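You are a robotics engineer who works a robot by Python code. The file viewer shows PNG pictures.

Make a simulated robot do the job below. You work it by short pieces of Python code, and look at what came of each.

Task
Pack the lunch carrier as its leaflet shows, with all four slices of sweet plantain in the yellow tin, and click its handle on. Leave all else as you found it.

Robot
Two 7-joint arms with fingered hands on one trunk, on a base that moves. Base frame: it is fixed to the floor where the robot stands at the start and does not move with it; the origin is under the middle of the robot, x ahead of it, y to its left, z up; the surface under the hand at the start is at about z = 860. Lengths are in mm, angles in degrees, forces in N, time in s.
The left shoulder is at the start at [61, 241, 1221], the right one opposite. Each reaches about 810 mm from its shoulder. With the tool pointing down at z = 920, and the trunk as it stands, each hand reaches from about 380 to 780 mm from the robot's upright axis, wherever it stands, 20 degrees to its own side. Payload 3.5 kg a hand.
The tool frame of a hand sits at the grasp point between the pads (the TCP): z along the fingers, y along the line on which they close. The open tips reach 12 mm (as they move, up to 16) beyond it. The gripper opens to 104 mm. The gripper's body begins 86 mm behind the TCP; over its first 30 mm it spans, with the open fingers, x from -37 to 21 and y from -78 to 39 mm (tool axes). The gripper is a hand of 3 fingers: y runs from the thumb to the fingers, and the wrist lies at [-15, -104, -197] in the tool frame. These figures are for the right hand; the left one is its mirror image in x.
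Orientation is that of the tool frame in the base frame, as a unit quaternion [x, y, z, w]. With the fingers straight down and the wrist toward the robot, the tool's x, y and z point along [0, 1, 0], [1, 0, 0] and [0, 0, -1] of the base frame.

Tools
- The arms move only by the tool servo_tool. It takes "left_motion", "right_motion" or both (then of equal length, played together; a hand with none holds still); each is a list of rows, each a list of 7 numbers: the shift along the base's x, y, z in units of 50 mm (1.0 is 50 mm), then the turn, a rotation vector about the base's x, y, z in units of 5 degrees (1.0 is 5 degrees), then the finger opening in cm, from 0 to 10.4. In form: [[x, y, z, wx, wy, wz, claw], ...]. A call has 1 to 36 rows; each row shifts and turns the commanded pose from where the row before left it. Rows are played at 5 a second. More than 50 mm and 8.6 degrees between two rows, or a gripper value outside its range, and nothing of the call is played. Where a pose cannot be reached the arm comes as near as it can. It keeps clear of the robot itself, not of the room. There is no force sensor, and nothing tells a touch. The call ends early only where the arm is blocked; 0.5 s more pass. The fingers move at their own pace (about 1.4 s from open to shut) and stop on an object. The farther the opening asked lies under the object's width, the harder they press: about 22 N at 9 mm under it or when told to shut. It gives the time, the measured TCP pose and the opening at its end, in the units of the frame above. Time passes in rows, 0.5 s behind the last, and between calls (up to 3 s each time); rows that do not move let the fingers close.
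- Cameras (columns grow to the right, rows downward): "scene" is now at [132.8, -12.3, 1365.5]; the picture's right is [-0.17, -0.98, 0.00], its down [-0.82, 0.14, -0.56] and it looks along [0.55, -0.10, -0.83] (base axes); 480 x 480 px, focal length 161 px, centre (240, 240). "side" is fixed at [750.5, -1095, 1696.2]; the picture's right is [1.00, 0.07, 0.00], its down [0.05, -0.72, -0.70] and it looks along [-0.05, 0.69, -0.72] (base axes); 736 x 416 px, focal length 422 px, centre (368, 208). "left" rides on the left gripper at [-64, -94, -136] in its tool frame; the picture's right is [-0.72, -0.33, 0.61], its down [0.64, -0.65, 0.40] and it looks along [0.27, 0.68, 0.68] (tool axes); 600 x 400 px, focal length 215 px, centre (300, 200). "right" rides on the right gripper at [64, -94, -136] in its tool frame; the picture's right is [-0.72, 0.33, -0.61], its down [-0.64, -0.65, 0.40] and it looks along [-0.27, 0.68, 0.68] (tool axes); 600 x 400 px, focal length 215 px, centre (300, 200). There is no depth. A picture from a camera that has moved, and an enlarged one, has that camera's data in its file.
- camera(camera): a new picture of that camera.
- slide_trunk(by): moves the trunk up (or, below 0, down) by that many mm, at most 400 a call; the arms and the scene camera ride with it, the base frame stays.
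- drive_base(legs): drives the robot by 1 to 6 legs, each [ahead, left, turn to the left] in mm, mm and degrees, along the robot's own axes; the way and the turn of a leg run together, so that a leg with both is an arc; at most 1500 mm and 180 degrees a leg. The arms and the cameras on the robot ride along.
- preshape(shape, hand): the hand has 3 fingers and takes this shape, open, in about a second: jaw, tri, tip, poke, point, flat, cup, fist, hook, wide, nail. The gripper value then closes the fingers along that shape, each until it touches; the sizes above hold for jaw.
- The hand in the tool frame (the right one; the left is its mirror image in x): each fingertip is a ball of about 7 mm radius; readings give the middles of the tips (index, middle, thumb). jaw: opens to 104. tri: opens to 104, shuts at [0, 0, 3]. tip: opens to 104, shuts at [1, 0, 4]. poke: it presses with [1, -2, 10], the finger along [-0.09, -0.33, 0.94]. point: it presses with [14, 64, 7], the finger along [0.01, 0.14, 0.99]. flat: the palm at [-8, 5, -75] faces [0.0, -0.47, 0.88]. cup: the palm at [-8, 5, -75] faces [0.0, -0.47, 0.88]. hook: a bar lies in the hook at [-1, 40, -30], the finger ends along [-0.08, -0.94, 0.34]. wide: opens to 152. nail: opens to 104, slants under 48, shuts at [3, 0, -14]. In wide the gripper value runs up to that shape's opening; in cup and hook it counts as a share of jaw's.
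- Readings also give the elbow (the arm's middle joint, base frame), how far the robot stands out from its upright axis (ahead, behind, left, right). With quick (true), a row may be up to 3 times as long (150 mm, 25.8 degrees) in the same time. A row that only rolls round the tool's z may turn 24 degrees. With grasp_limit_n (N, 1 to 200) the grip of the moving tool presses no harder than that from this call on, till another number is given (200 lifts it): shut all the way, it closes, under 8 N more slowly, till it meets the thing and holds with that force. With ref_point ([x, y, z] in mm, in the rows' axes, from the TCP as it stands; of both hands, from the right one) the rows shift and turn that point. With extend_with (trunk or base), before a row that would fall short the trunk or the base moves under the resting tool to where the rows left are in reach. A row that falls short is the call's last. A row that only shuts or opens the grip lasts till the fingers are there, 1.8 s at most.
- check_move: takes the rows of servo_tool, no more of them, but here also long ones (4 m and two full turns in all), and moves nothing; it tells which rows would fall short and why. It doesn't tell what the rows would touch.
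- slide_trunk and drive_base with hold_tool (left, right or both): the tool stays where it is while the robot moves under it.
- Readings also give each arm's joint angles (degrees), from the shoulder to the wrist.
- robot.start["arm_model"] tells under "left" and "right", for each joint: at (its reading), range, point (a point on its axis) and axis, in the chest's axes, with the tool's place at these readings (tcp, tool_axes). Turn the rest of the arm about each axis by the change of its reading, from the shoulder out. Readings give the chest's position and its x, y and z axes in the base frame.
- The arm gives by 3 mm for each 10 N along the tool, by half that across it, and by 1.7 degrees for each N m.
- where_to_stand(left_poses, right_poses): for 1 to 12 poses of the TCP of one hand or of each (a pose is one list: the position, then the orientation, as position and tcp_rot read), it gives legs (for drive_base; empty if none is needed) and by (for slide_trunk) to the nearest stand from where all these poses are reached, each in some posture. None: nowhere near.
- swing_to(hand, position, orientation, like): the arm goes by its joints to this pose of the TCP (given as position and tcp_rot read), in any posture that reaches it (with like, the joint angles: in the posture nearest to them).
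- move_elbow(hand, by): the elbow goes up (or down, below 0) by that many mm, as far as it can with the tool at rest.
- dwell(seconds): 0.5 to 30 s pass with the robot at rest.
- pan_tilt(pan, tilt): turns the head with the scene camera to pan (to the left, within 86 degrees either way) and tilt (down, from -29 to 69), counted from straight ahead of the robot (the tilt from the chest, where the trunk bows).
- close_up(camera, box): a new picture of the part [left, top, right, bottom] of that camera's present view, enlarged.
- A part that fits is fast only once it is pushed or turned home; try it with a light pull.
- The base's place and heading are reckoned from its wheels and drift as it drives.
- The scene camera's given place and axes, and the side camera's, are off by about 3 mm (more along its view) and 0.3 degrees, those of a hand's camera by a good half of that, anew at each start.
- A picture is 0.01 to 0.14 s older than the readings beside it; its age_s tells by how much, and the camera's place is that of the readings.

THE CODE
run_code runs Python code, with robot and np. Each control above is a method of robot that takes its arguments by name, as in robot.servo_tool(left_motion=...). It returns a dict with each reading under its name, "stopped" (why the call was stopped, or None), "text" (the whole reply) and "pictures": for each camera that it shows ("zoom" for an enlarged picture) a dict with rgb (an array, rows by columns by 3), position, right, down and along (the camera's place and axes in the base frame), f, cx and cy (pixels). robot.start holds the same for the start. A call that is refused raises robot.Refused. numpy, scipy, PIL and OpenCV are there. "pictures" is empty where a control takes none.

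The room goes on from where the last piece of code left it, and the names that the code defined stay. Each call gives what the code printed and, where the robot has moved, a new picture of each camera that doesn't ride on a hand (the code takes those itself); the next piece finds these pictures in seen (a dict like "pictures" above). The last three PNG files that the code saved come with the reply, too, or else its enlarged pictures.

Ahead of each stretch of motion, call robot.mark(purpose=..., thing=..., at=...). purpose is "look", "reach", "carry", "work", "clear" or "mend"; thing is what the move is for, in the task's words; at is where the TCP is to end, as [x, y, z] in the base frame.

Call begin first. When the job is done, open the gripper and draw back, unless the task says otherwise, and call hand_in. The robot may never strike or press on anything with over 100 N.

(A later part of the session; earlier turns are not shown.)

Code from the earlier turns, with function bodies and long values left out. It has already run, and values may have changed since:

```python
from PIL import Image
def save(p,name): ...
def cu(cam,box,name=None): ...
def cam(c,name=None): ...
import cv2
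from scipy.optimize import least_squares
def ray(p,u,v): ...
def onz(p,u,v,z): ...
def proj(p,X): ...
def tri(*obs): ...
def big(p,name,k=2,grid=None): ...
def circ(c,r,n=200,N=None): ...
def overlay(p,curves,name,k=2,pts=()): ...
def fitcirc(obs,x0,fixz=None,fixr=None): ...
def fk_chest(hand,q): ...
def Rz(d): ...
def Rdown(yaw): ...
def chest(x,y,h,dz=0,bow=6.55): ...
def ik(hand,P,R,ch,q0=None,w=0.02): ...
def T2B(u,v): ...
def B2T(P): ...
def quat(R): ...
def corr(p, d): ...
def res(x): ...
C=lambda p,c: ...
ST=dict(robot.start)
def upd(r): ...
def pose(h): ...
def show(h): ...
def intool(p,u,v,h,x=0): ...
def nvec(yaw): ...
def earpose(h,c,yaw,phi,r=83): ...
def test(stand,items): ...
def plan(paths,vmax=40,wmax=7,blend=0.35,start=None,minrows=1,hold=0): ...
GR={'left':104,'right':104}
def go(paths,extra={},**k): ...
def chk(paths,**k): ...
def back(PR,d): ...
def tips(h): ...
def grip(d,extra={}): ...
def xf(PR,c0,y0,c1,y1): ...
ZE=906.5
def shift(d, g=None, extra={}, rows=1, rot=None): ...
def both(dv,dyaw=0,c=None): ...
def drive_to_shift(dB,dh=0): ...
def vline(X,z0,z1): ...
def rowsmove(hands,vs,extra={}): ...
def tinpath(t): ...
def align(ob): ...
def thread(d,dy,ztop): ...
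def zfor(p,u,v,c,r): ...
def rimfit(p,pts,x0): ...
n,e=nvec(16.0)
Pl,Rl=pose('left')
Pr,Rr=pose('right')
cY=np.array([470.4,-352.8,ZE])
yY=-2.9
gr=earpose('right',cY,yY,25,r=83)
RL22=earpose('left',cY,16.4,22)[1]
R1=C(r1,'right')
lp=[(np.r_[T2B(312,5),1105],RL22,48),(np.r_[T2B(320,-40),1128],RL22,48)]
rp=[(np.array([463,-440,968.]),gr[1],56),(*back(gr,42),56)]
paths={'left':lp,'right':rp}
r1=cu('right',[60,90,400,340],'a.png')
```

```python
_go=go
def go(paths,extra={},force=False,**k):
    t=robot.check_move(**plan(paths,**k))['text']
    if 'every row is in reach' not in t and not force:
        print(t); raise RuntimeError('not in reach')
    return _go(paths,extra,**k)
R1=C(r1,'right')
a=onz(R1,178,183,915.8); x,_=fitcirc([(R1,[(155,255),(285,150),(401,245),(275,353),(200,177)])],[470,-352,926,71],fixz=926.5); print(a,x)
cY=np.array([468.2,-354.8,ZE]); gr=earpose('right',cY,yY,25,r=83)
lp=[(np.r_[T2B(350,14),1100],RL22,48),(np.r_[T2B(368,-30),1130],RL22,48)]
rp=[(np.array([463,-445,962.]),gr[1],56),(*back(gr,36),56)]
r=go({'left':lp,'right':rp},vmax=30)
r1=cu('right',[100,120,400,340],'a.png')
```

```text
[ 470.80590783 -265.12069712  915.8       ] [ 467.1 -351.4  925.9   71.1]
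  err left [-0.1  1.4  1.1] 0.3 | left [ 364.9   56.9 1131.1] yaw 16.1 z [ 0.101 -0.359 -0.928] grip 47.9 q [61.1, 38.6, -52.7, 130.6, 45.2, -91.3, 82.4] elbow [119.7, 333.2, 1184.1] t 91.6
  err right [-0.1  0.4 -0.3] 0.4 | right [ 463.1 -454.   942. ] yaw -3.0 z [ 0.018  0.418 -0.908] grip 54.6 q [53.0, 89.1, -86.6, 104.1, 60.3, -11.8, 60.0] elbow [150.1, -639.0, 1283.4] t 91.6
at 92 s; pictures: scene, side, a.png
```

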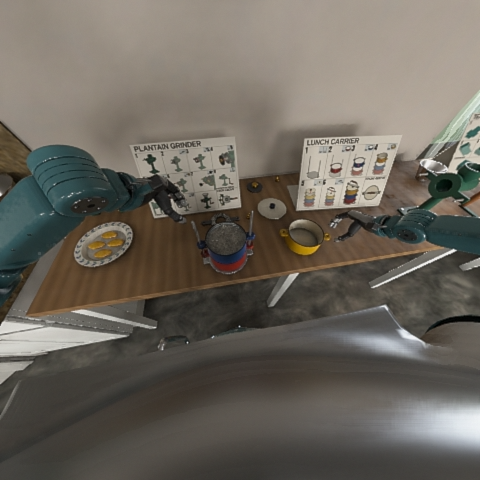

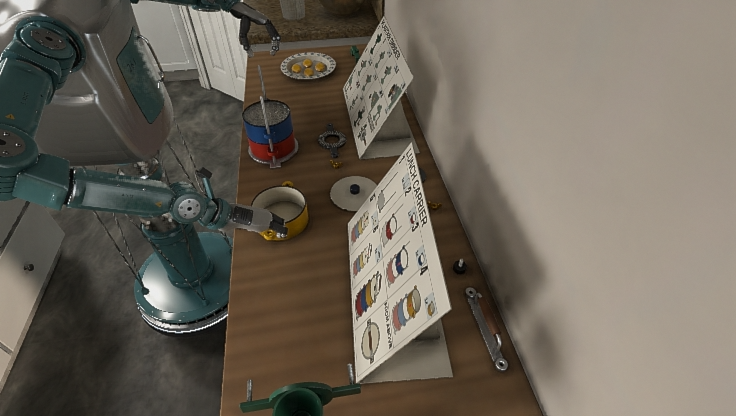

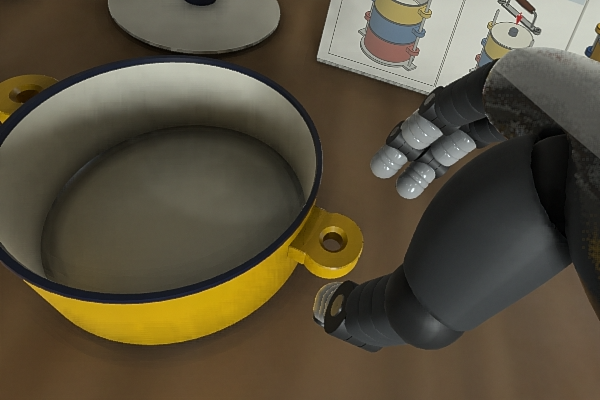

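```python
R1=C(r1,'right')
b=onz(R1,334,238,915.8); a=onz(R1,25,95,915.8); print(a,b,np.linalg.norm(a-b))
yY=-2.8; n,e=nvec(yY); cY=np.r_[(b+86.3*e)[:2],ZE]
gr=earpose('right',cY,yY,25,r=83)
lp=[(np.r_[T2B(372,-150),1132],RL22,50)]
r=go({'left':lp,'right':[(*gr,50)]},vmax=30)
r2=cu('right',[245,200,335,275],'a.png')
```

```text
[ 472.12090841 -266.24839892  915.8       ] [ 463.42271806 -440.13555962  915.8       ] 174.1045753920361
  err left [ 0.4 -1.3 -1.8] 0.3 | left [ 396.9  -61.7 1130.2] yaw 16.1 z [ 0.103 -0.357 -0.928] grip 49.9 q [67.4, 15.4, -62.5, 117.9, 35.7, -98.1, 89.8] elbow [195.9, 232.3, 1185.0] t 93.2
  err right [-0.  -1.1  1.8] 0.3 | right [ 463.5 -439.4  911.5] yaw -3.0 z [ 0.025  0.42  -0.907] grip 50.5 q [46.5, 84.5, -83.9, 101.9, 35.5, -10.5, 83.5] elbow [166.4, -633.0, 1263.7] t 93.2
at 93 s; pictures: scene, side, a.png
```

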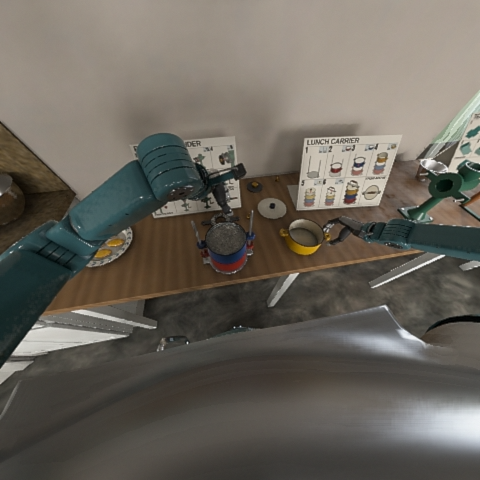

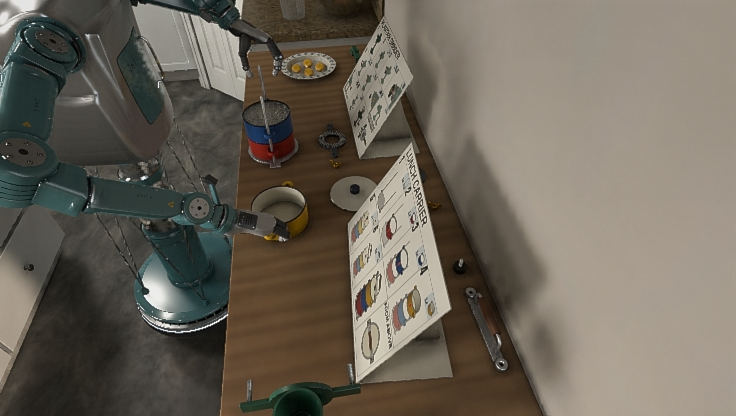

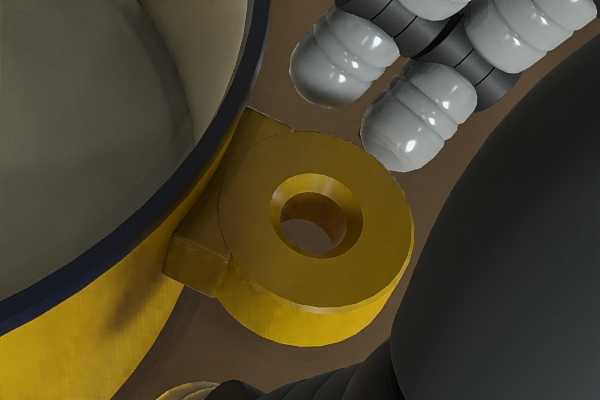

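```python
r=upd(robot.servo_tool(right_motion=[[0,0,-1.2/50,0,0,0,4.0],[0,0,0,0,0,0,0]])); GR['right']=0; show('right'); print(ST['right_fingertips'])
r2=cu('right',[245,200,335,275],'a.png')
c1=np.r_[T2B(374,-445),ZE]; y1=16.4
PR=pose('right')
def tinpath(t): return xf(PR,cY,yY,cY+(c1-cY)*t,yY+(y1-yY)*t)
gl1=earpose('left',c1,y1,22,r=83.5)
lp=[(np.r_[T2B(372,-300),1128],RL22,54),(np.r_[T2B(368,-338),1050],RL22,56),(*back(gl1,40),56)]
rp=[(*tinpath(t),0) for t in(0.5,0.85,1)]
robot.mark(purpose='work',thing='yellow tin',at=rp[-1][0].round().tolist())
print(robot.check_move(**plan({'left':lp+[(*gl1,50)]},vmax=30))['text'])
r=go({'left':lp,'right':rp},vmax=30)
l1=cu('left',[200,100,560,340],'b.png')
r2=cu('right',[245,200,335,275],'c.png')
```

```text
right [ 463.1 -437.7  910.8] yaw -3.0 z [ 0.026  0.418 -0.908] grip 23.0 q [46.2, 84.4, -83.7, 101.8, 34.9, -10.5, 84.0] elbow [166.4, -633.0, 1263.7] t 95.2
[[6.4, 18.1, 4.5], [-10.6, 17.6, 3.6], [0.4, -18.8, 3.1]]
every row is in reach
left fingertips at the last pose, as now bent (base frame): [[475.0, -264.0, 908.0], [470.0, -249.0, 902.0], [411.0, -277.0, 907.0]]
  err left [-1.3 -0.4  0.9] 0.5 | left [ 436.9 -251.7  947.7] yaw 16.7 z [ 0.111 -0.354 -0.929] grip 54.3 q [63.8, -17.2, -92.9, 67.3, 20.9, -68.7, 106.9] elbow [207.0, 58.1, 1159.2] t 98.2
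  err right [ 0.5 -0.6 -0.6] 0.2 | right [ 490.1 -428.2  910.2] yaw 16.0 z [-0.113  0.405 -0.907] grip 22.5 q [56.2, 76.8, -88.1, 84.9, 133.1, -19.9, -26.3] elbow [195.1, -613.4, 1243.6] t 98.2
at 98 s; pictures: scene, side, a.png, b.png, c.png
```

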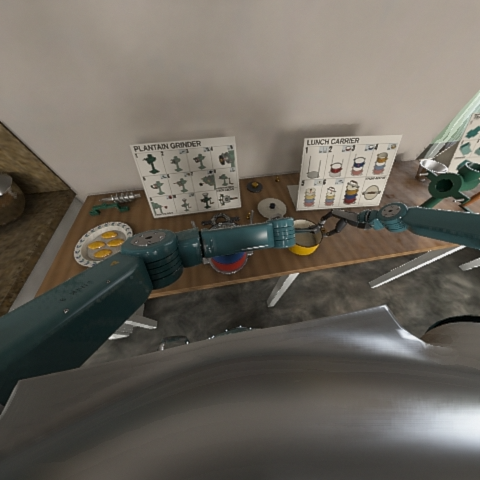

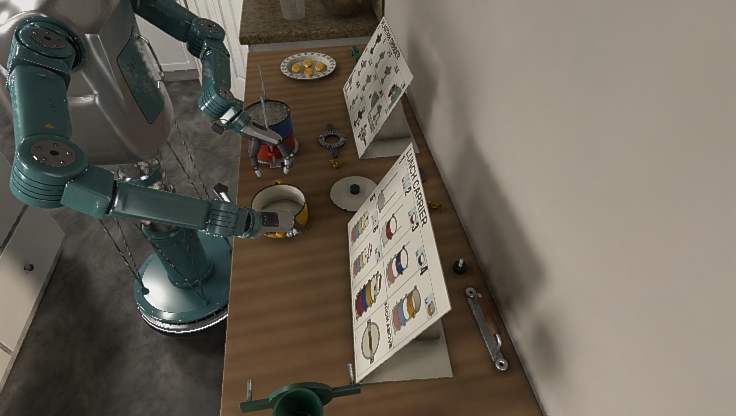

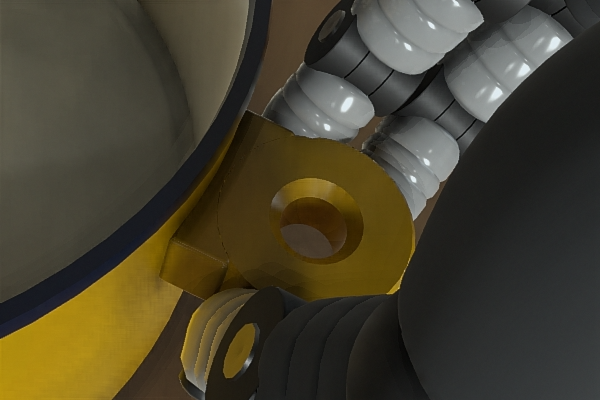

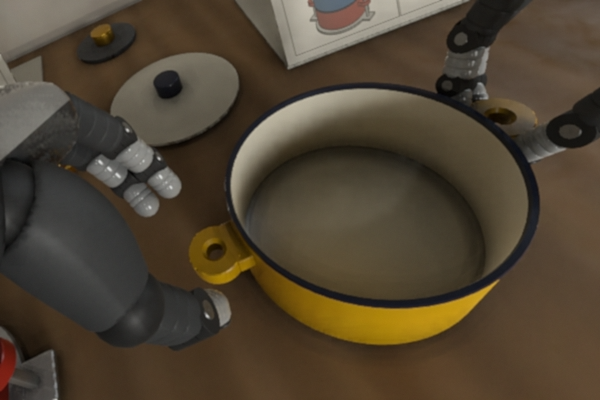

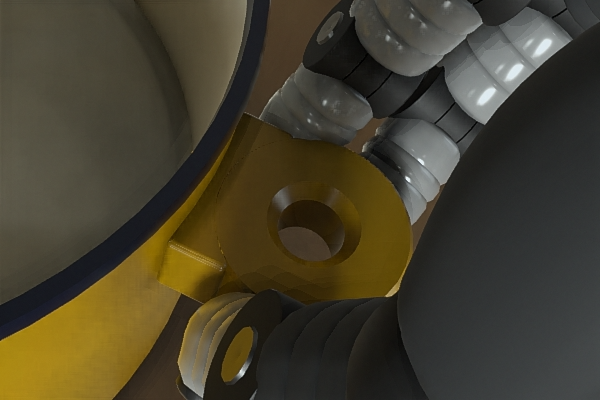

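```python
L1=C(l1,'left')
a=onz(L1,213,251,915.8); b=onz(L1,501,115,915.8); b2=onz(C(r2,'right'),314,222,915.8); print(a,b,b2,np.linalg.norm(a-b))
d=a-b; y1=np.degrees(np.arctan2(d[1],d[0]))-90; print(y1)
y1=16.2; n,e=nvec(y1); c1=np.r_[(a-86.3*e)[:2],ZE+0.5]
gl1=earpose('left',c1,y1,22,r=83.5)
robot.mark(purpose='reach',thing='yellow tin',at=gl1[0].round().tolist())
r=go({'left':[(*gl1,50)]},vmax=16)
l2=cu('left',[265,200,355,275],'a.png')
```

```text
[ 444.71347524 -260.41705508  915.8       ] [ 491.1339036  -428.60862746  915.8       ] [ 488.51231047 -431.43829479  915.8       ] 174.47997360582653
15.429363988860771
  err left [ 1.2  0.4 -1. ] 0.3 | left [ 446.3 -261.4  909.2] yaw 16.1 z [ 0.106 -0.365 -0.925] grip 50.2 q [59.9, -21.3, -94.4, 55.5, 18.6, -60.4, 105.8] elbow [196.0, 33.3, 1150.1] t 99.6
at 100 s; pictures: scene, side, a.png
```

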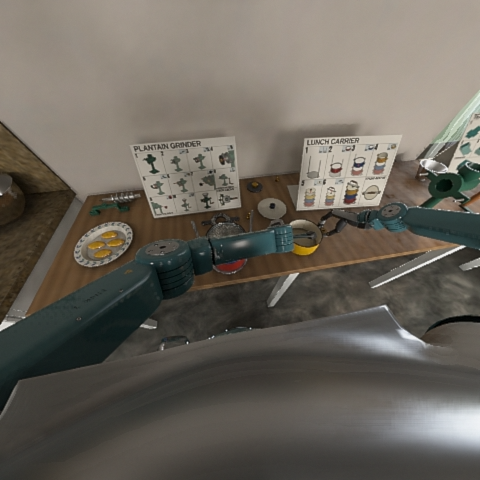

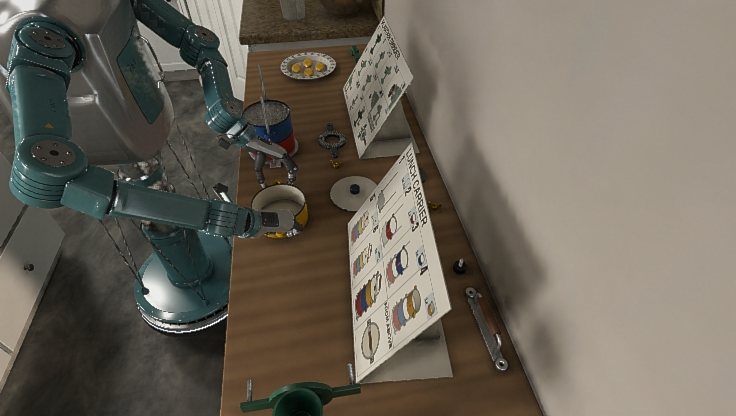

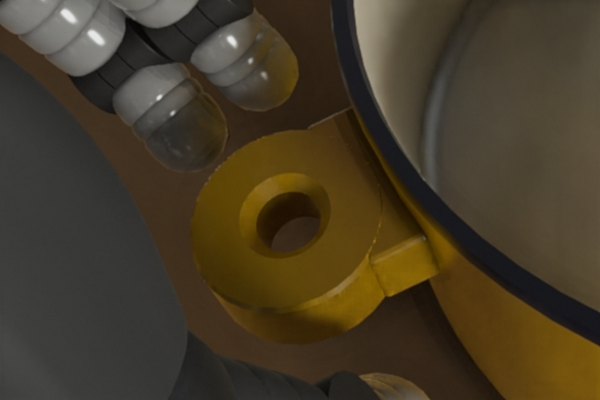

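```python
r=upd(robot.servo_tool(left_motion=[[0,0,0,0,0,0,0]])); GR['left']=0; show('left'); print(ST['left_fingertips'])
l2=cu('left',[265,200,355,275],'a.png')
Pl,Pr=pose('left')[0],pose('right')[0]; cur=(Pl+Pr)/2; d=Pl-Pr; ycur=np.degrees(np.arctan2(d[1],d[0]))-90; print(ycur,np.linalg.norm(d))
tg=np.array([376,-45.5,1170])
W=[both([0,0,25]),both([*T2B(-2,7),145],0.3),both([*T2B(-8,85),263],0.8),both(tg-cur,16.9-ycur)]
paths={h:[w[h] for w in W] for h in('left','right')}
chk(paths,vmax=26)
```

```text
left [ 446.2 -261.2  909.4] yaw 16.2 z [ 0.104 -0.365 -0.925] grip 21.5 q [59.9, -21.2, -94.4, 55.6, 18.6, -60.5, 105.8] elbow [195.0, 37.2, 1152.3] t 101.3
[[-6.2, 16.0, 3.6], [10.9, 14.2, 3.2], [0.1, -21.6, 2.8]]
14.696266802803919 172.65016652178474
every row is in reach
left fingertips at the last pose, as now bent (base frame): [[368.0, 34.0, 1169.0], [361.0, 49.0, 1163.0], [331.0, 28.0, 1167.0]]
right fingertips at the last pose, as now bent (base frame): [[416.0, -117.0, 1169.0], [422.0, -132.0, 1162.0], [383.0, -134.0, 1167.0]]
at 101 s; pictures: scene, side, a.png
```

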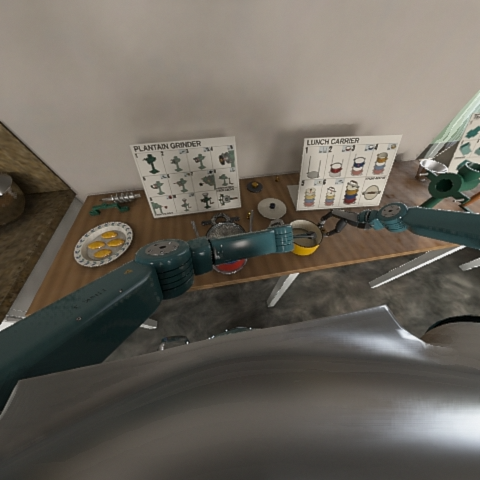

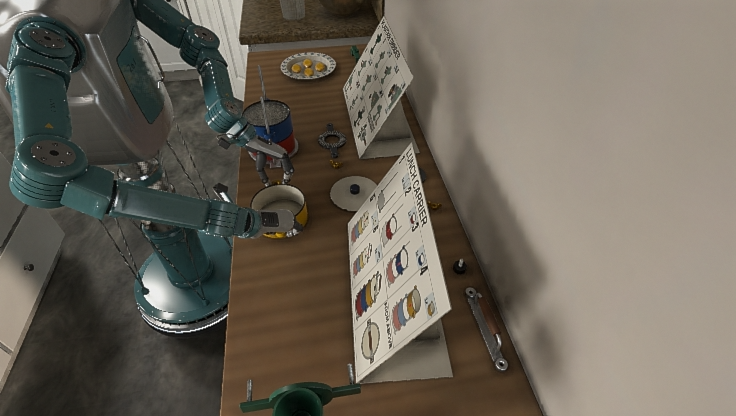

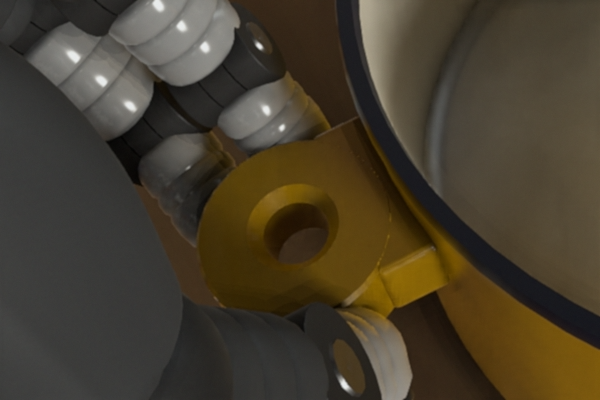

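```python
robot.mark(purpose='carry',thing='yellow tin',at=[402,-128,1170])
tg=np.array([379,-45,1170])
W=[both([*T2B(-2,7),145],0.3),both([*T2B(-8,85),263],0.8),both(tg-cur,1.0)]
paths={h:[w[h] for w in W] for h in('left','right')}
r=go(paths,vmax=26)
s2=cu('scene',[178,178,272,280],'a.png')
l1=cu('left',[270,210,400,350],'b.png')
r1=cu('right',[205,210,335,350],'c.png')
```

```text
err left [-0.2 -0.4  0.3] 0.3 | left [ 355.4   37.7 1169.9] yaw 17.1 z [ 0.108 -0.36  -0.927] grip 18.4 q [91.8, 42.8, -78.3, 132.1, 57.5, -81.4, 100.9] elbow [138.7, 352.4, 1302.8] t 106.1
  err right [ 1.8 -0.5 -0.2] 0.2 | right [ 404.2 -128.6 1170.2] yaw 17.0 z [-0.118  0.405 -0.906] grip 20.4 q [92.6, 54.2, -80.6, 130.7, 63.5, -65.9, 86.6] elbow [303.3, -526.0, 1304.0] t 106.1
at 106 s; pictures: scene, side, a.png, b.png, c.png
```

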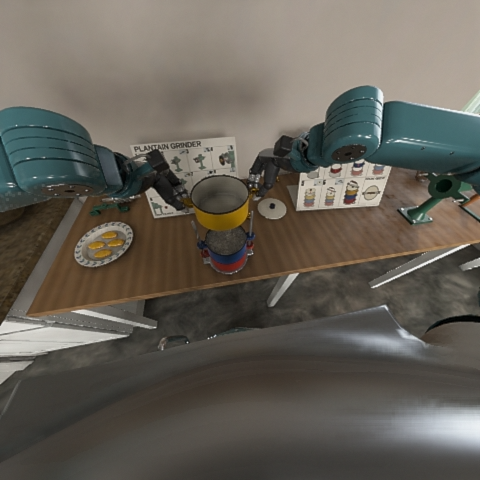

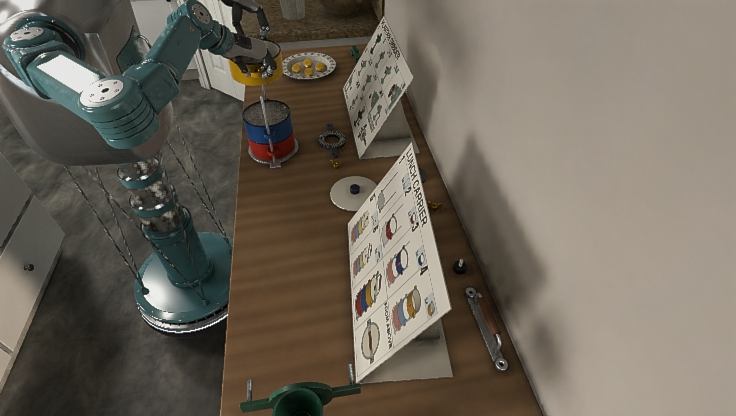

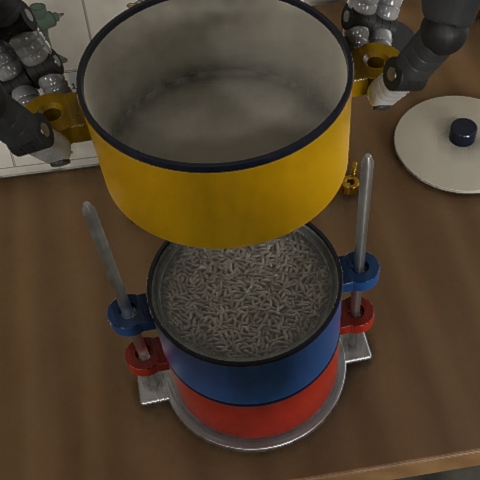

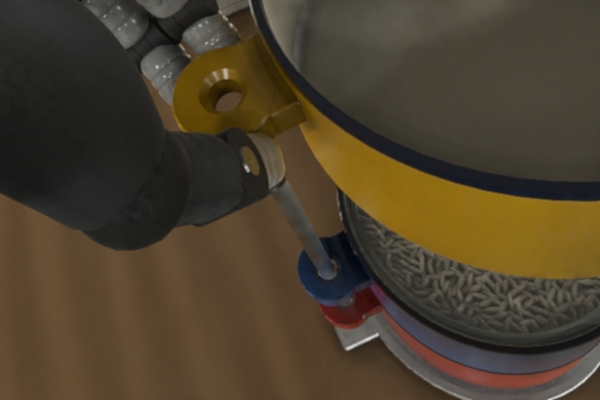

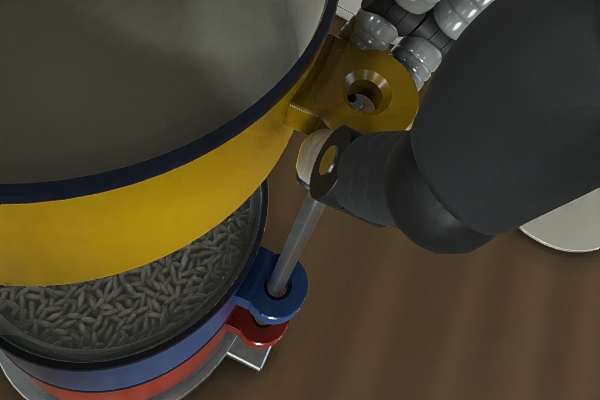

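```python
L1,R1,S2=C(l1,'left'),C(r1,'right'),C(s2,'scene')
print(tri((L1,221,91),(S2,52,114)),tri((R1,367,92),(S2,375,62)))
d,dy=align(dict(hL=[(S2,52,114)],tL=[(S2,87,205)],hR=[(S2,375,62)],tR=[(S2,368,156)])); print(d,dy)
print(onz(L1,221,91,1175.9),onz(L1,328,268,987),onz(R1,367,92,1175.7),onz(R1,278,289,987))
print(onz(S2,129,313,987),onz(S2,360,267,987))
print(ST['left_fingertips'],ST['right_fingertips'])
```

```text
(array([ 353.6,   37.8, 1174.2]), [1.4, 1.4]) (array([ 402.5, -129.3, 1173.8]), [1.5, 1.5])
hL  [array([ 352.7,   35.9, 1175.9])]
tL  [array([ 354.7,   36.9, 1102.5])]
hR  [array([ 401.2, -127.9, 1175.7])]
tR  [array([ 402.9, -128.3, 1102.5])]
dL [[2. 1.]] dR [[ 1.7 -0.4]]
[1.86225587 0.33622445] -0.22753261830969906
[ 351.71323091   38.49781427 1175.9       ] [352.91210995  36.90545945 987.        ] [ 400.49197389 -131.03120345 1175.7       ] [ 398.08089322 -133.12826847  987.        ]
[352.39467314  35.23508701 987.        ] [ 401.67736204 -128.89351876  987.        ]
[[-5.1, 15.4, 3.8], [10.9, 14.2, 3.2], [0.6, -21.4, 3.3]] [[4.6, 16.9, 3.8], [-11.6, 17.6, 3.2], [-1.3, -18.4, 3.2]]
at 106 s; pictures: none, as the robot has not moved
```

```python
robot.mark(purpose='carry',thing='yellow tin',at=[402,-128,1042])
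thread(np.array([1.2,0.7]),-0.3,1103)
s2=cu('scene',[178,190,272,285],'a.png')
l1=cu('left',[265,200,355,290],'b.png')
r1=cu('right',[245,200,335,290],'c.png')
```

```text
left [ 356.9   38.1 1080.8] yaw 17.1 z [ 0.108 -0.36  -0.927] grip 18.4 q [81.0, 43.6, -87.0, 131.4, 40.5, -74.6, 103.6] elbow [127.1, 351.4, 1257.1] t 108.4
right [ 404.9 -128.4 1081. ] yaw 17.0 z [-0.118  0.405 -0.906] grip 20.4 q [81.9, 54.3, -88.3, 129.9, 46.2, -58.1, 90.7] elbow [300.3, -528.8, 1261.9] t 108.4
at 108 s; pictures: scene, side, a.png, b.png, c.png
```

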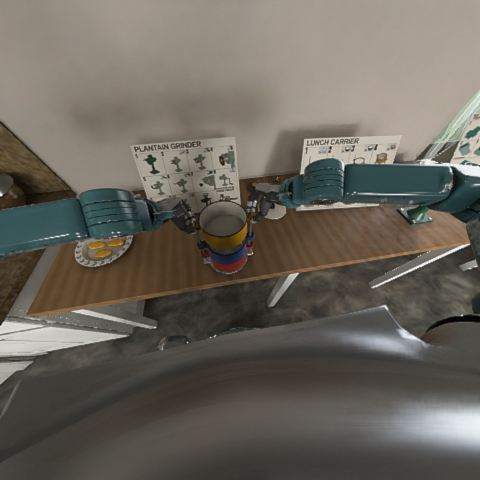

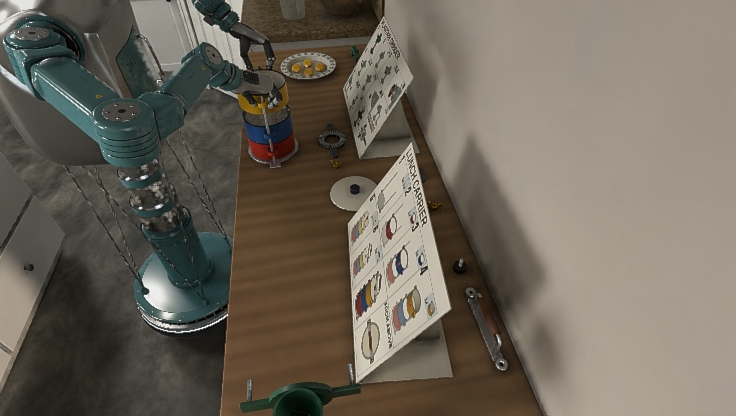

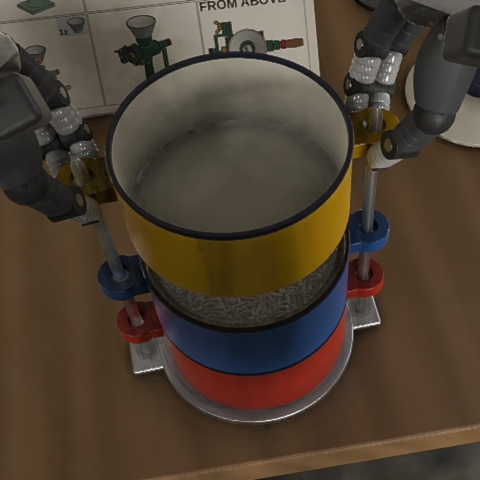

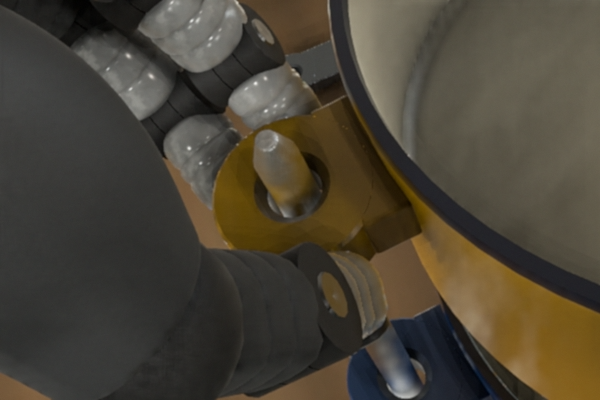

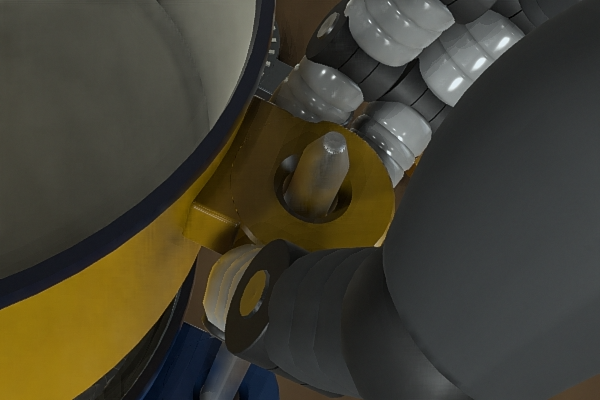

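```python
r=rowsmove(['left','right'],[[-0.5,0,-10],[-0.3,0,-14],[0,0,-10],[0,0,-5.5]])
d2=cu('side',[225,70,325,175],'a.png')
s2=cu('scene',[185,195,275,285],'b.png')
```

```text
left [ 356.3   38.5 1041.7] yaw 17.1 z [ 0.108 -0.36  -0.927] grip 18.5 q [75.5, 43.4, -89.5, 129.6, 33.1, -71.9, 104.3] elbow [126.5, 348.7, 1228.4] t 109.7
right [ 403.9 -127.5 1042.2] yaw 17.0 z [-0.118  0.408 -0.905] grip 20.4 q [76.0, 53.7, -89.8, 128.0, 38.7, -55.3, 92.1] elbow [296.1, -529.1, 1242.9] t 109.7
at 110 s; pictures: scene, side, a.png, b.png
```

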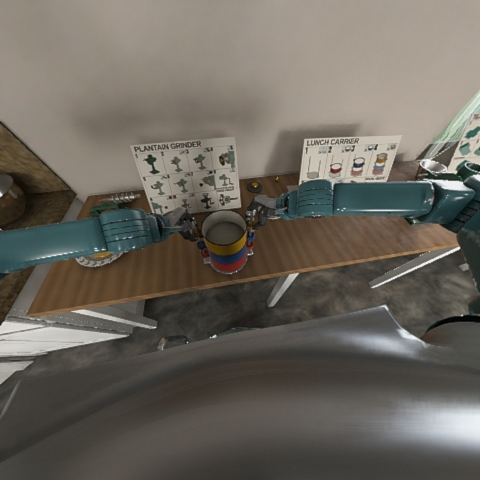

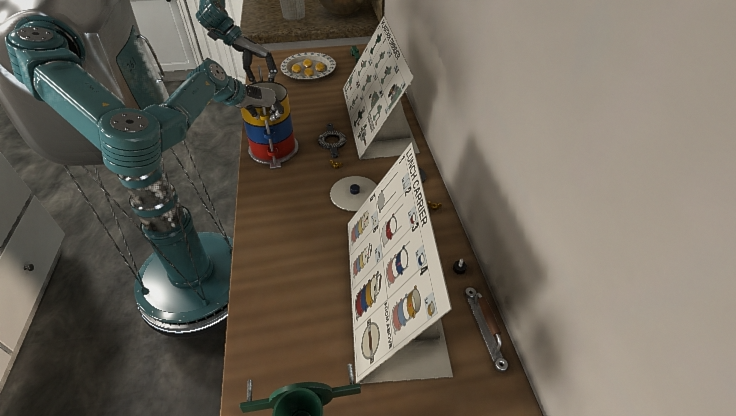

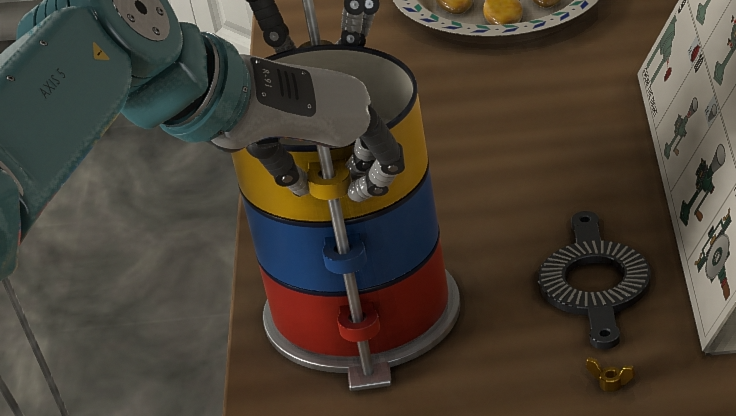

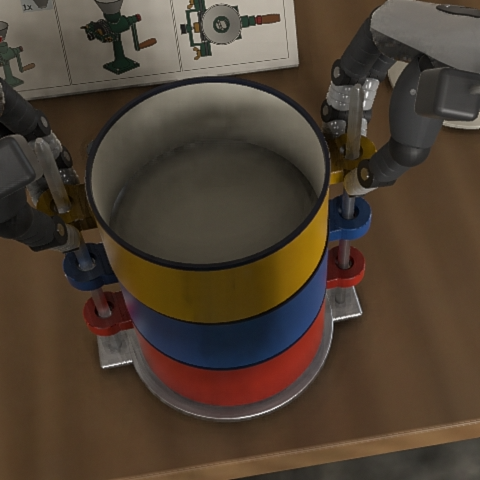

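```python
n,e=nvec(16.4)
Pl,Rl=pose('left'); Pr,Rr=pose('right')
robot.mark(purpose='clear',thing='yellow tin',at=(Pl-25*Rl[:,2]+35*e).round().tolist())
r=upd(robot.servo_tool(left_motion=[[0,0,-1/50,0,0,0,5.2]],right_motion=[[0,0,-1/50,0,0,0,5.2]])); GR['left']=GR['right']=52
Pl,Rl=pose('left'); Pr,Rr=pose('right')
dB=np.r_[T2B(35,100),0]
robot.mark(purpose='reach',thing='plantain slice',at=[358,462,872])
lp=[(Pl-25*Rl[:,2]+35*e,Rl,54),(np.array([365,460,965.])-dB,Rdown(5),56)]
rp=[(Pr-25*Rr[:,2]-35*e,Rr,54),(np.r_[T2B(455,-440),1030],Rdown(14),50)]
r=go({'left':lp,'right':rp},vmax=38,blend=0.4)
r=drive_to_shift(dB)
l1=cu('left',[280,150,600,400],'a.png')
s2=cu('scene',[70,190,180,290],'b.png')
d2=cu('side',[270,45,345,88],'c.png')
```

```text
err left [-1.   1.4 -0.3] 0.3 | left [352.9 356.  964.7] yaw 5.1 z [-0.003 -0.003 -1.   ] grip 55.2 q [78.5, 71.4, -98.7, 100.1, 57.8, -35.9, 37.5] elbow [-3.6, 409.1, 1270.4] t 113.9
  err right [ 0.8  0.  -0.8] 0.2 | right [ 544.8 -323.5 1029.2] yaw 14.0 z [ 0.    -0.003 -1.   ] grip 50.6 q [83.5, 64.5, -92.2, 105.0, 53.9, -54.3, 52.2] elbow [267.5, -568.3, 1279.9] t 113.9
[-31.3, -25.3, 13.3] [-36. -17.   0.]
left [367.8 462.9 964.3] yaw 5.1 z [-0.004 -0.01  -1.   ] grip 55.2 q [78.5, 71.3, -98.7, 100.1, 57.8, -35.9, 37.6] elbow [10.7, 515.6, 1268.2] t 114.9
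right [ 556.5 -216.5 1030.7] yaw 13.8 z [ 0.002 -0.007 -1.   ] grip 50.6 q [83.5, 64.4, -92.2, 105.1, 53.8, -54.4, 52.3] elbow [276.9, -463.2, 1280.2] t 114.9
at 115 s; pictures: scene, side, a.png, b.png, c.png
```

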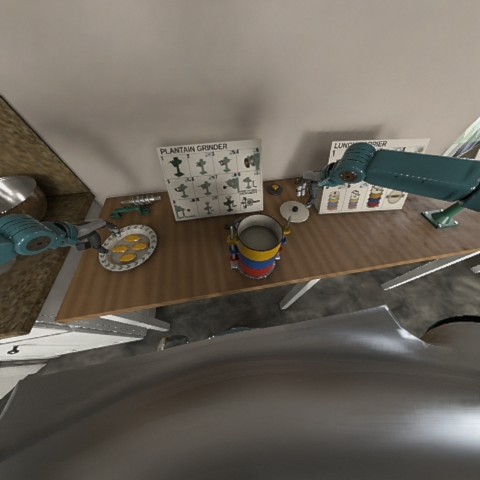

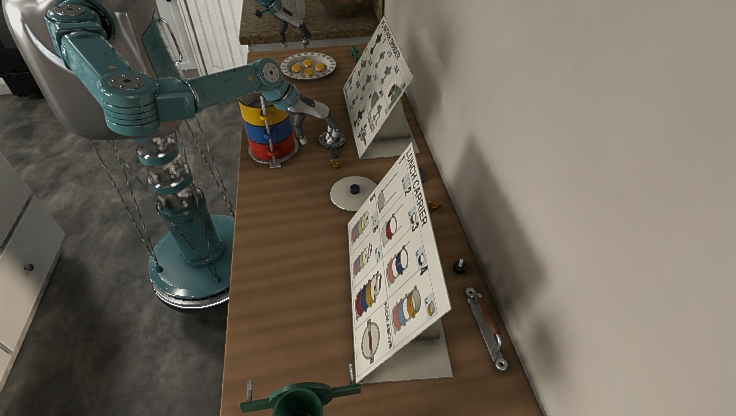

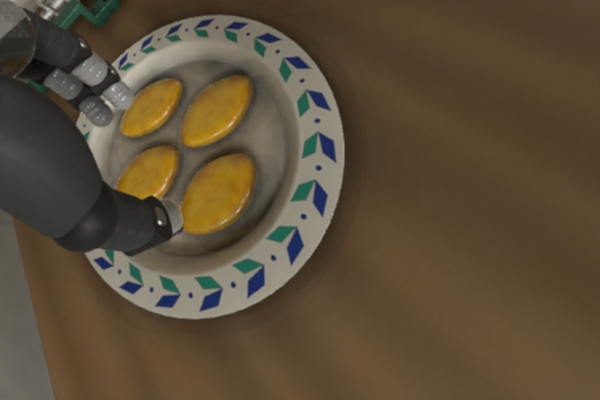

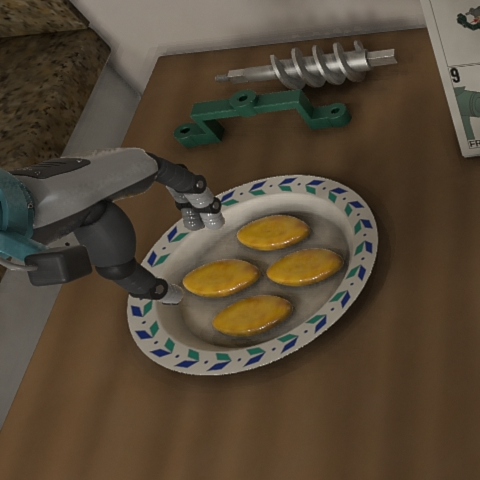

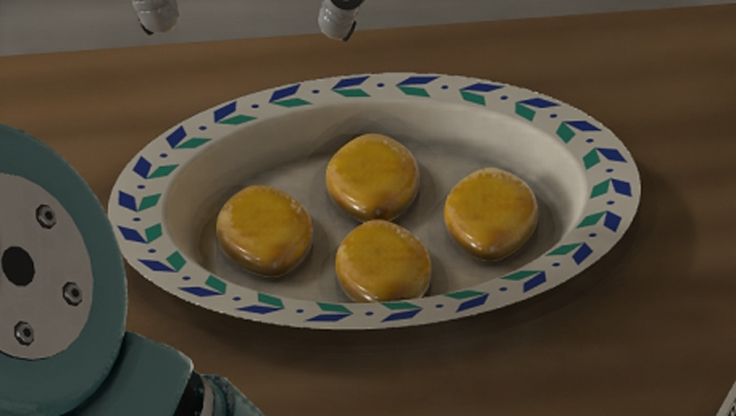

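```python
l1=cu('left',[290,165,470,335]); s2=cu('scene',[98,222,158,278])
L1,S2=C(l1,'left'),C(s2,'scene')
def rect(p,z,x0,x1,y0,y1,k=3):
    # image up = +x, left = +y
    xs=np.arange(x1,x0,-1/k); ys=np.arange(y1,y0,-1/k)
    XX,YY=np.meshgrid(xs,ys,indexing='ij'); P=np.stack([XX.ravel(),YY.ravel(),np.full(XX.size,z)],1)
    uv=proj(p,P).astype(np.float32)
    im=cv2.remap(np.asarray(p['rgb']).astype(np.uint8),uv[:,0].reshape(XX.shape),uv[:,1].reshape(XX.shape),cv2.INTER_CUBIC)
    return im,xs,ys
def blobs(p,z,box=(290,520,360,590),k=3):
    im,xs,ys=rect(p,z,*box,k=k); hsv=cv2.cvtColor(im,cv2.COLOR_RGB2HSV)
    m=((hsv[...,0]>14)&(hsv[...,0]<32)&(hsv[...,1]>150)&(hsv[...,2]>85)).astype(np.uint8)
    m=cv2.morphologyEx(m,cv2.MORPH_CLOSE,np.ones((7,7),np.uint8)); m=cv2.morphologyEx(m,cv2.MORPH_OPEN,np.ones((7,7),np.uint8))
    cs,_=cv2.findContours(m,cv2.RETR_EXTERNAL,cv2.CHAIN_APPROX_NONE); out=[]
    for c in cs:
        if cv2.contourArea(c)<500*k*k: continue
        (u,v),(a,b),ang=cv2.fitEllipse(c); cv2.ellipse(im,((u,v),(a,b),ang),(0,255,0),1)
        # minor axis direction in image: (cos ang, sin ang) -> base
        dx=-np.sin(np.radians(ang)); dy=-np.cos(np.radians(ang))
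        if dx<0: dx,dy=-dx,-dy
        out.append((round(box[1]-v/k,1),round(box[3]-u/k,1),round(a/k,1),round(b/k,1),round(np.degrees(np.arctan2(dy,dx)),1)))
    return im,sorted(out)
for z in (868,874,880):
    print(z); print(blobs(L1,z)[1]); print(blobs(S2,z)[1])
Image.fromarray(np.hstack([blobs(L1,874)[0],blobs(S2,874)[0]])).save('a.png')
save(l1,'b.png'); save(s2,'c.png')
```

```text
868
[(363.4, 463.7, 38.4, 63.7, np.float64(17.4)), (402.7, 506.6, 36.8, 58.3, np.float64(-5.2)), (416.8, 436.4, 39.0, 65.6, np.float64(14.1)), (454.1, 483.7, 39.3, 65.2, np.float64(6.9))]
[(363.2, 468.2, 39.1, 65.2, np.float64(15.3)), (400.5, 515.2, 40.2, 66.1, np.float64(6.5)), (416.7, 440.7, 39.9, 65.4, np.float64(10.9)), (454.6, 487.9, 39.4, 65.9, np.float64(4.2))]
874
[(361.3, 461.9, 37.5, 62.0, np.float64(17.5)), (399.6, 503.6, 35.8, 56.9, np.float64(-5.5)), (413.4, 435.3, 38.0, 63.9, np.float64(14.1)), (449.6, 481.3, 38.2, 63.5, np.float64(6.9))]
[(360.3, 463.2, 38.7, 64.8, np.float64(15.3)), (397.2, 509.8, 39.8, 65.4, np.float64(6.4)), (413.3, 436.1, 39.5, 64.7, np.float64(10.9)), (450.7, 482.8, 39.0, 65.1, np.float64(4.2))]
880
[(359.1, 460.0, 36.4, 60.6, np.float64(17.3)), (396.4, 500.7, 35.0, 55.2, np.float64(-5.4)), (409.8, 434.1, 37.0, 62.2, np.float64(14.1)), (445.1, 478.9, 37.2, 61.8, np.float64(6.9))]
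[(357.4, 458.3, 38.3, 64.1, np.float64(15.3)), (393.9, 504.4, 39.4, 64.7, np.float64(6.5)), (409.8, 431.4, 39.1, 64.0, np.float64(10.9)), (446.8, 477.7, 38.6, 64.5, np.float64(4.1))]
at 115 s; pictures: a.png, b.png, c.png
```

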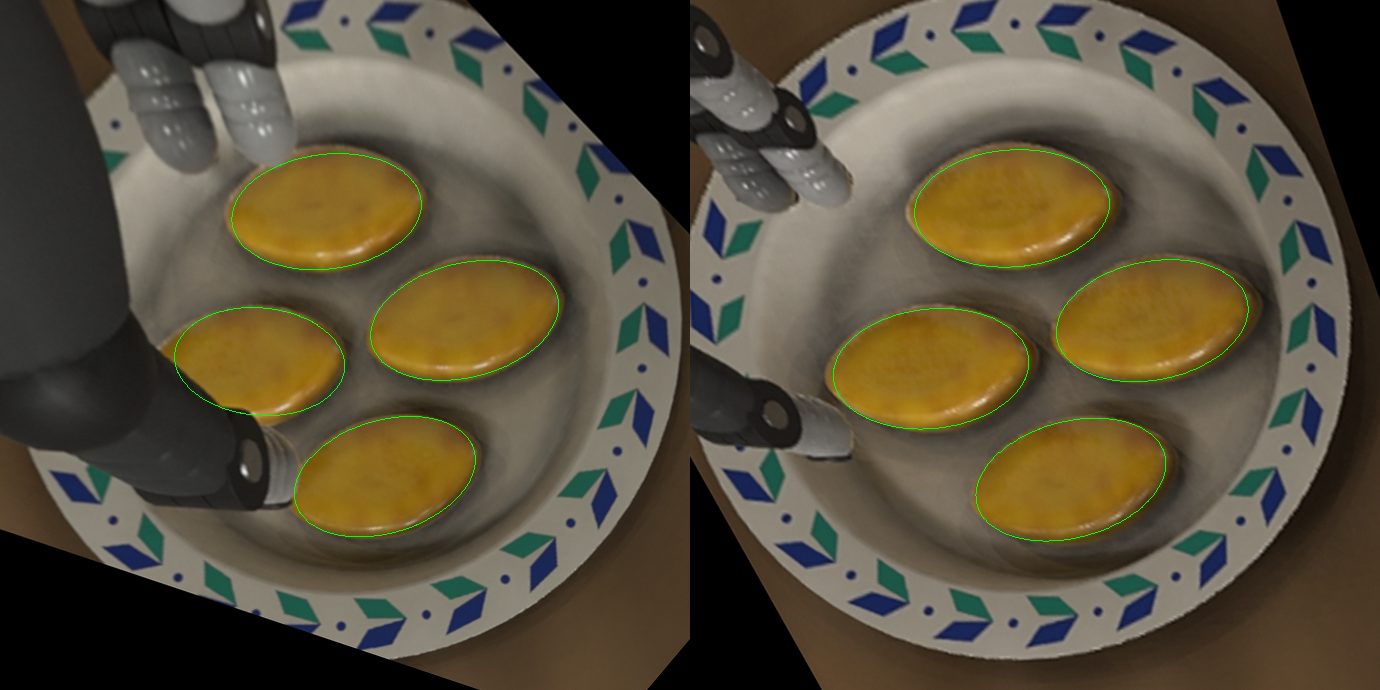

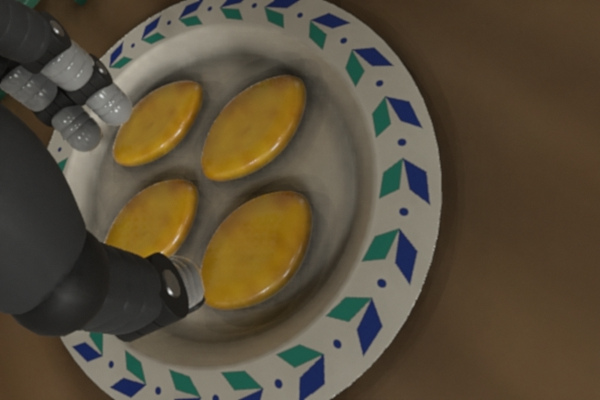

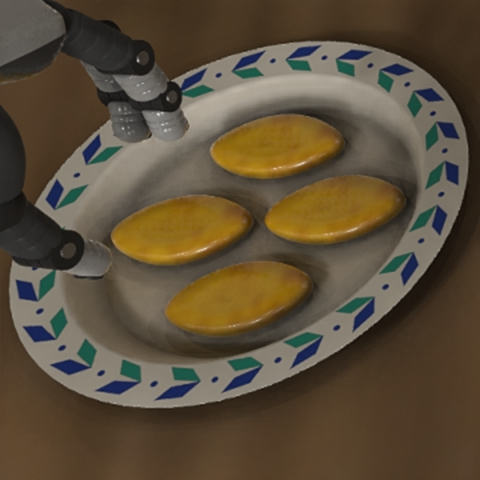

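```python
D2=C(d2,'side')
def fit2(obs,x0):
    f=lambda x:[np.hypot(*(onz(p,u,v,x[2])[:2]-x[:2]))-x[3] for p,pts in obs for u,v in pts]
    s=least_squares(f,x0); return s.x.round(1),np.abs(s.fun).max().round(1)
print('outer',fit2([(L1,[(441,200),(418,290),(357,388),(400,55),(62,340),(100,60)]),(S2,[(468,158),(330,41),(10,290),(150,407),(330,360),(420,268),(90,143)])],[405,475,884,108]))
print('inner',fit2([(L1,[(377,180),(345,290),(215,368),(330,55),(240,23),(125,340)]),(S2,[(425,170),(310,72),(160,365),(290,333),(385,250),(62,290)])],[405,475,884,88]))
print('side outer',fit2([(D2,[(108,210),(380,72),(640,185),(380,329),(200,300),(560,275)]),(S2,[(468,158),(330,41),(10,290),(150,407),(330,360),(420,268),(90,143)])],[405,475,884,108]))
for z in(864,867,870): print('floor',z,[round(np.hypot(*(onz(S2,u,v,z)[:2]-[405,475])),1) for u,v in [(300,102),(380,125),(110,210)]],[round(np.hypot(*(onz(L1,u,v,z)[:2]-[405,475])),1) for u,v in [(260,62),(335,100),(362,200),(320,280),(200,338)]])
for nm,a,b in [('A',(256,247),(238,294)),('B',(254,124),(335,206)),('C',(157,120),(278,143))]: print(nm,tri((L1,*a),(S2,*b)))
pz=cu('side',[280,90,360,160],'a.png')
```

```text
outer (array([406.2, 472.8, 883.2, 108.8]), np.float64(3.2))
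inner (array([405.3, 471.2, 886.2,  85.9]), np.float64(2.8))
side outer (array([403.2, 469.5, 887.2, 108.6]), np.float64(3.9))
floor 864 [np.float64(84.0), np.float64(78.0), np.float64(87.3)] [np.float64(75.6), np.float64(79.7), np.float64(77.8), np.float64(72.0), np.float64(71.2)]
floor 867 [np.float64(81.6), np.float64(77.3), np.float64(84.3)] [np.float64(74.6), np.float64(79.7), np.float64(78.6), np.float64(72.9), np.float64(71.2)]
floor 870 [np.float64(79.1), np.float64(76.7), np.float64(81.2)] [np.float64(73.6), np.float64(79.7), np.float64(79.4), np.float64(73.9), np.float64(71.3)]
A (array([359.1, 458.1, 880.3]), [0.2, 0.2])
B (array([412.5, 432.2, 878.2]), [0.4, 0.4])
C (array([449.7, 478.9, 877.7]), [0.8, 0.8])
at 115 s; pictures: a.png
```

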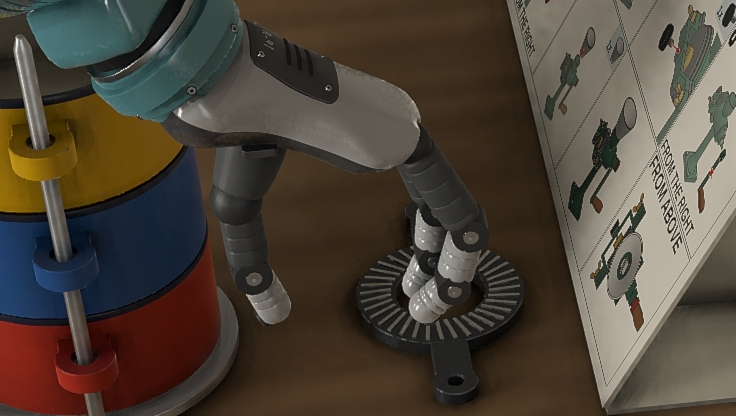

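```python
q=C(pz,'side')
print('thumb tip',intool(q,274,308,'right',0),'ip',intool(q,253,279,'right',-9),'mcp',intool(q,236,205,'right',0),'base',intool(q,250,170,'right',0))
print('mid tip',intool(q,424,308,'right',-11),'dip',intool(q,455,292,'right',-19),'pip',intool(q,470,238,'right',-20))
s2=cu('scene',[215,195,305,285],'a.png')
r1=cu('right',[0,0,600,400],'b.png')
```

```text
thumb tip [  0.  -33.5  -3.1] ip [ -9.  -40.5 -25.8] mcp [  0.  -43.3 -57.5] base [  0.  -35.5 -73.7]
mid tip [-11.   30.8  -2.6] dip [-19.   44.1 -15.1] pip [-20.   52.1 -42.7]
at 115 s; pictures: a.png, b.png
```

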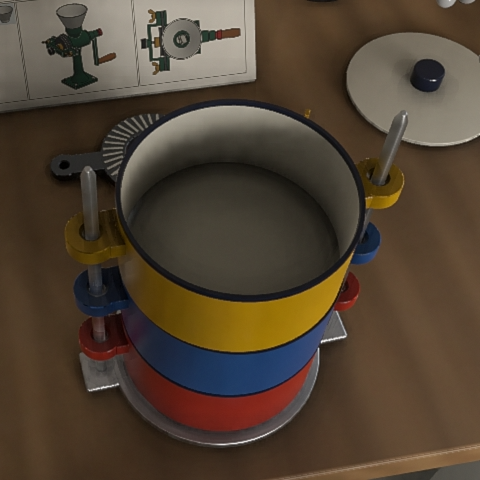

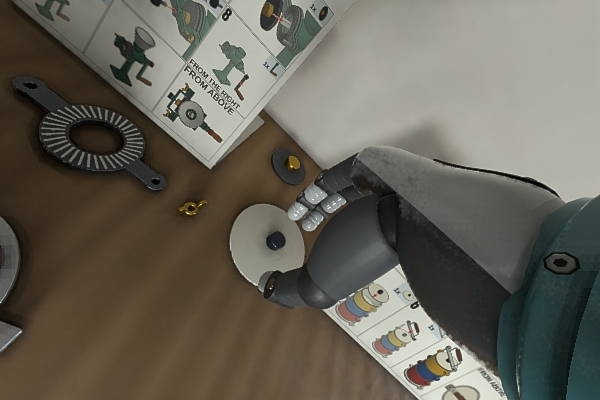

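```python
S2t=C(s2,'scene')
print(rimfit(S2t,[(116,195),(235,99),(366,205),(245,301),(150,125),(335,135),(325,275),(150,270)],[378,-45,1058]))
tL=onz(S2t,88,168,1102.5); tR=onz(S2t,403,112,1102.5); print(tL,tR,(tL+tR)/2,np.linalg.norm(tL-tR))
cT=(tL+tR)/2
SL={'B':(413.2,434.5,12),'D':(398,508,6.5),'A':(360.7,461,16),'C':(450,481,5)}
def slicepose(k,dn=0,de=0,z=877.5):
    x,y,yaw=SL[k]; n,e=nvec(yaw); return np.array([x,y,z])+dn*n+de*e,Rdown(yaw)
P,R=slicepose('B',0,-3)
robot.mark(purpose='reach',thing='plantain slice',at=P.round().tolist())
upd(robot.preshape(shape='tip',hand='left')); GR['left']=100
r=go({'left':[(P+[0,0,28],R,50)]},vmax=22)
l1=cu('left',[240,180,420,330],'a.png'); s2=cu('scene',[98,215,168,278],'b.png')
print(ST['left_fingertips'])
```

```text
[ 380.25015704  -46.97720897 1057.9464337 ]
[ 356.96988532   34.91954849 1102.5       ] [ 404.24903214 -130.14623823 1102.5       ] [ 380.60945873  -47.61334487 1102.5       ] 171.70332457881614
  err left [-0.  -1.6  0.1] 0.1 | left [413.8 430.  905.6] yaw 11.9 z [ 0.  0. -1.] grip 48.6 q [70.0, 57.6, -95.9, 89.5, 42.7, -37.5, 56.6] elbow [66.9, 493.4, 1227.3] t 118.1
[[0.4, 30.6, 4.2], [8.8, -3.5, -46.9], [0.3, -33.1, 2.4]]
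at 118 s; pictures: scene, side, a.png, b.png
```

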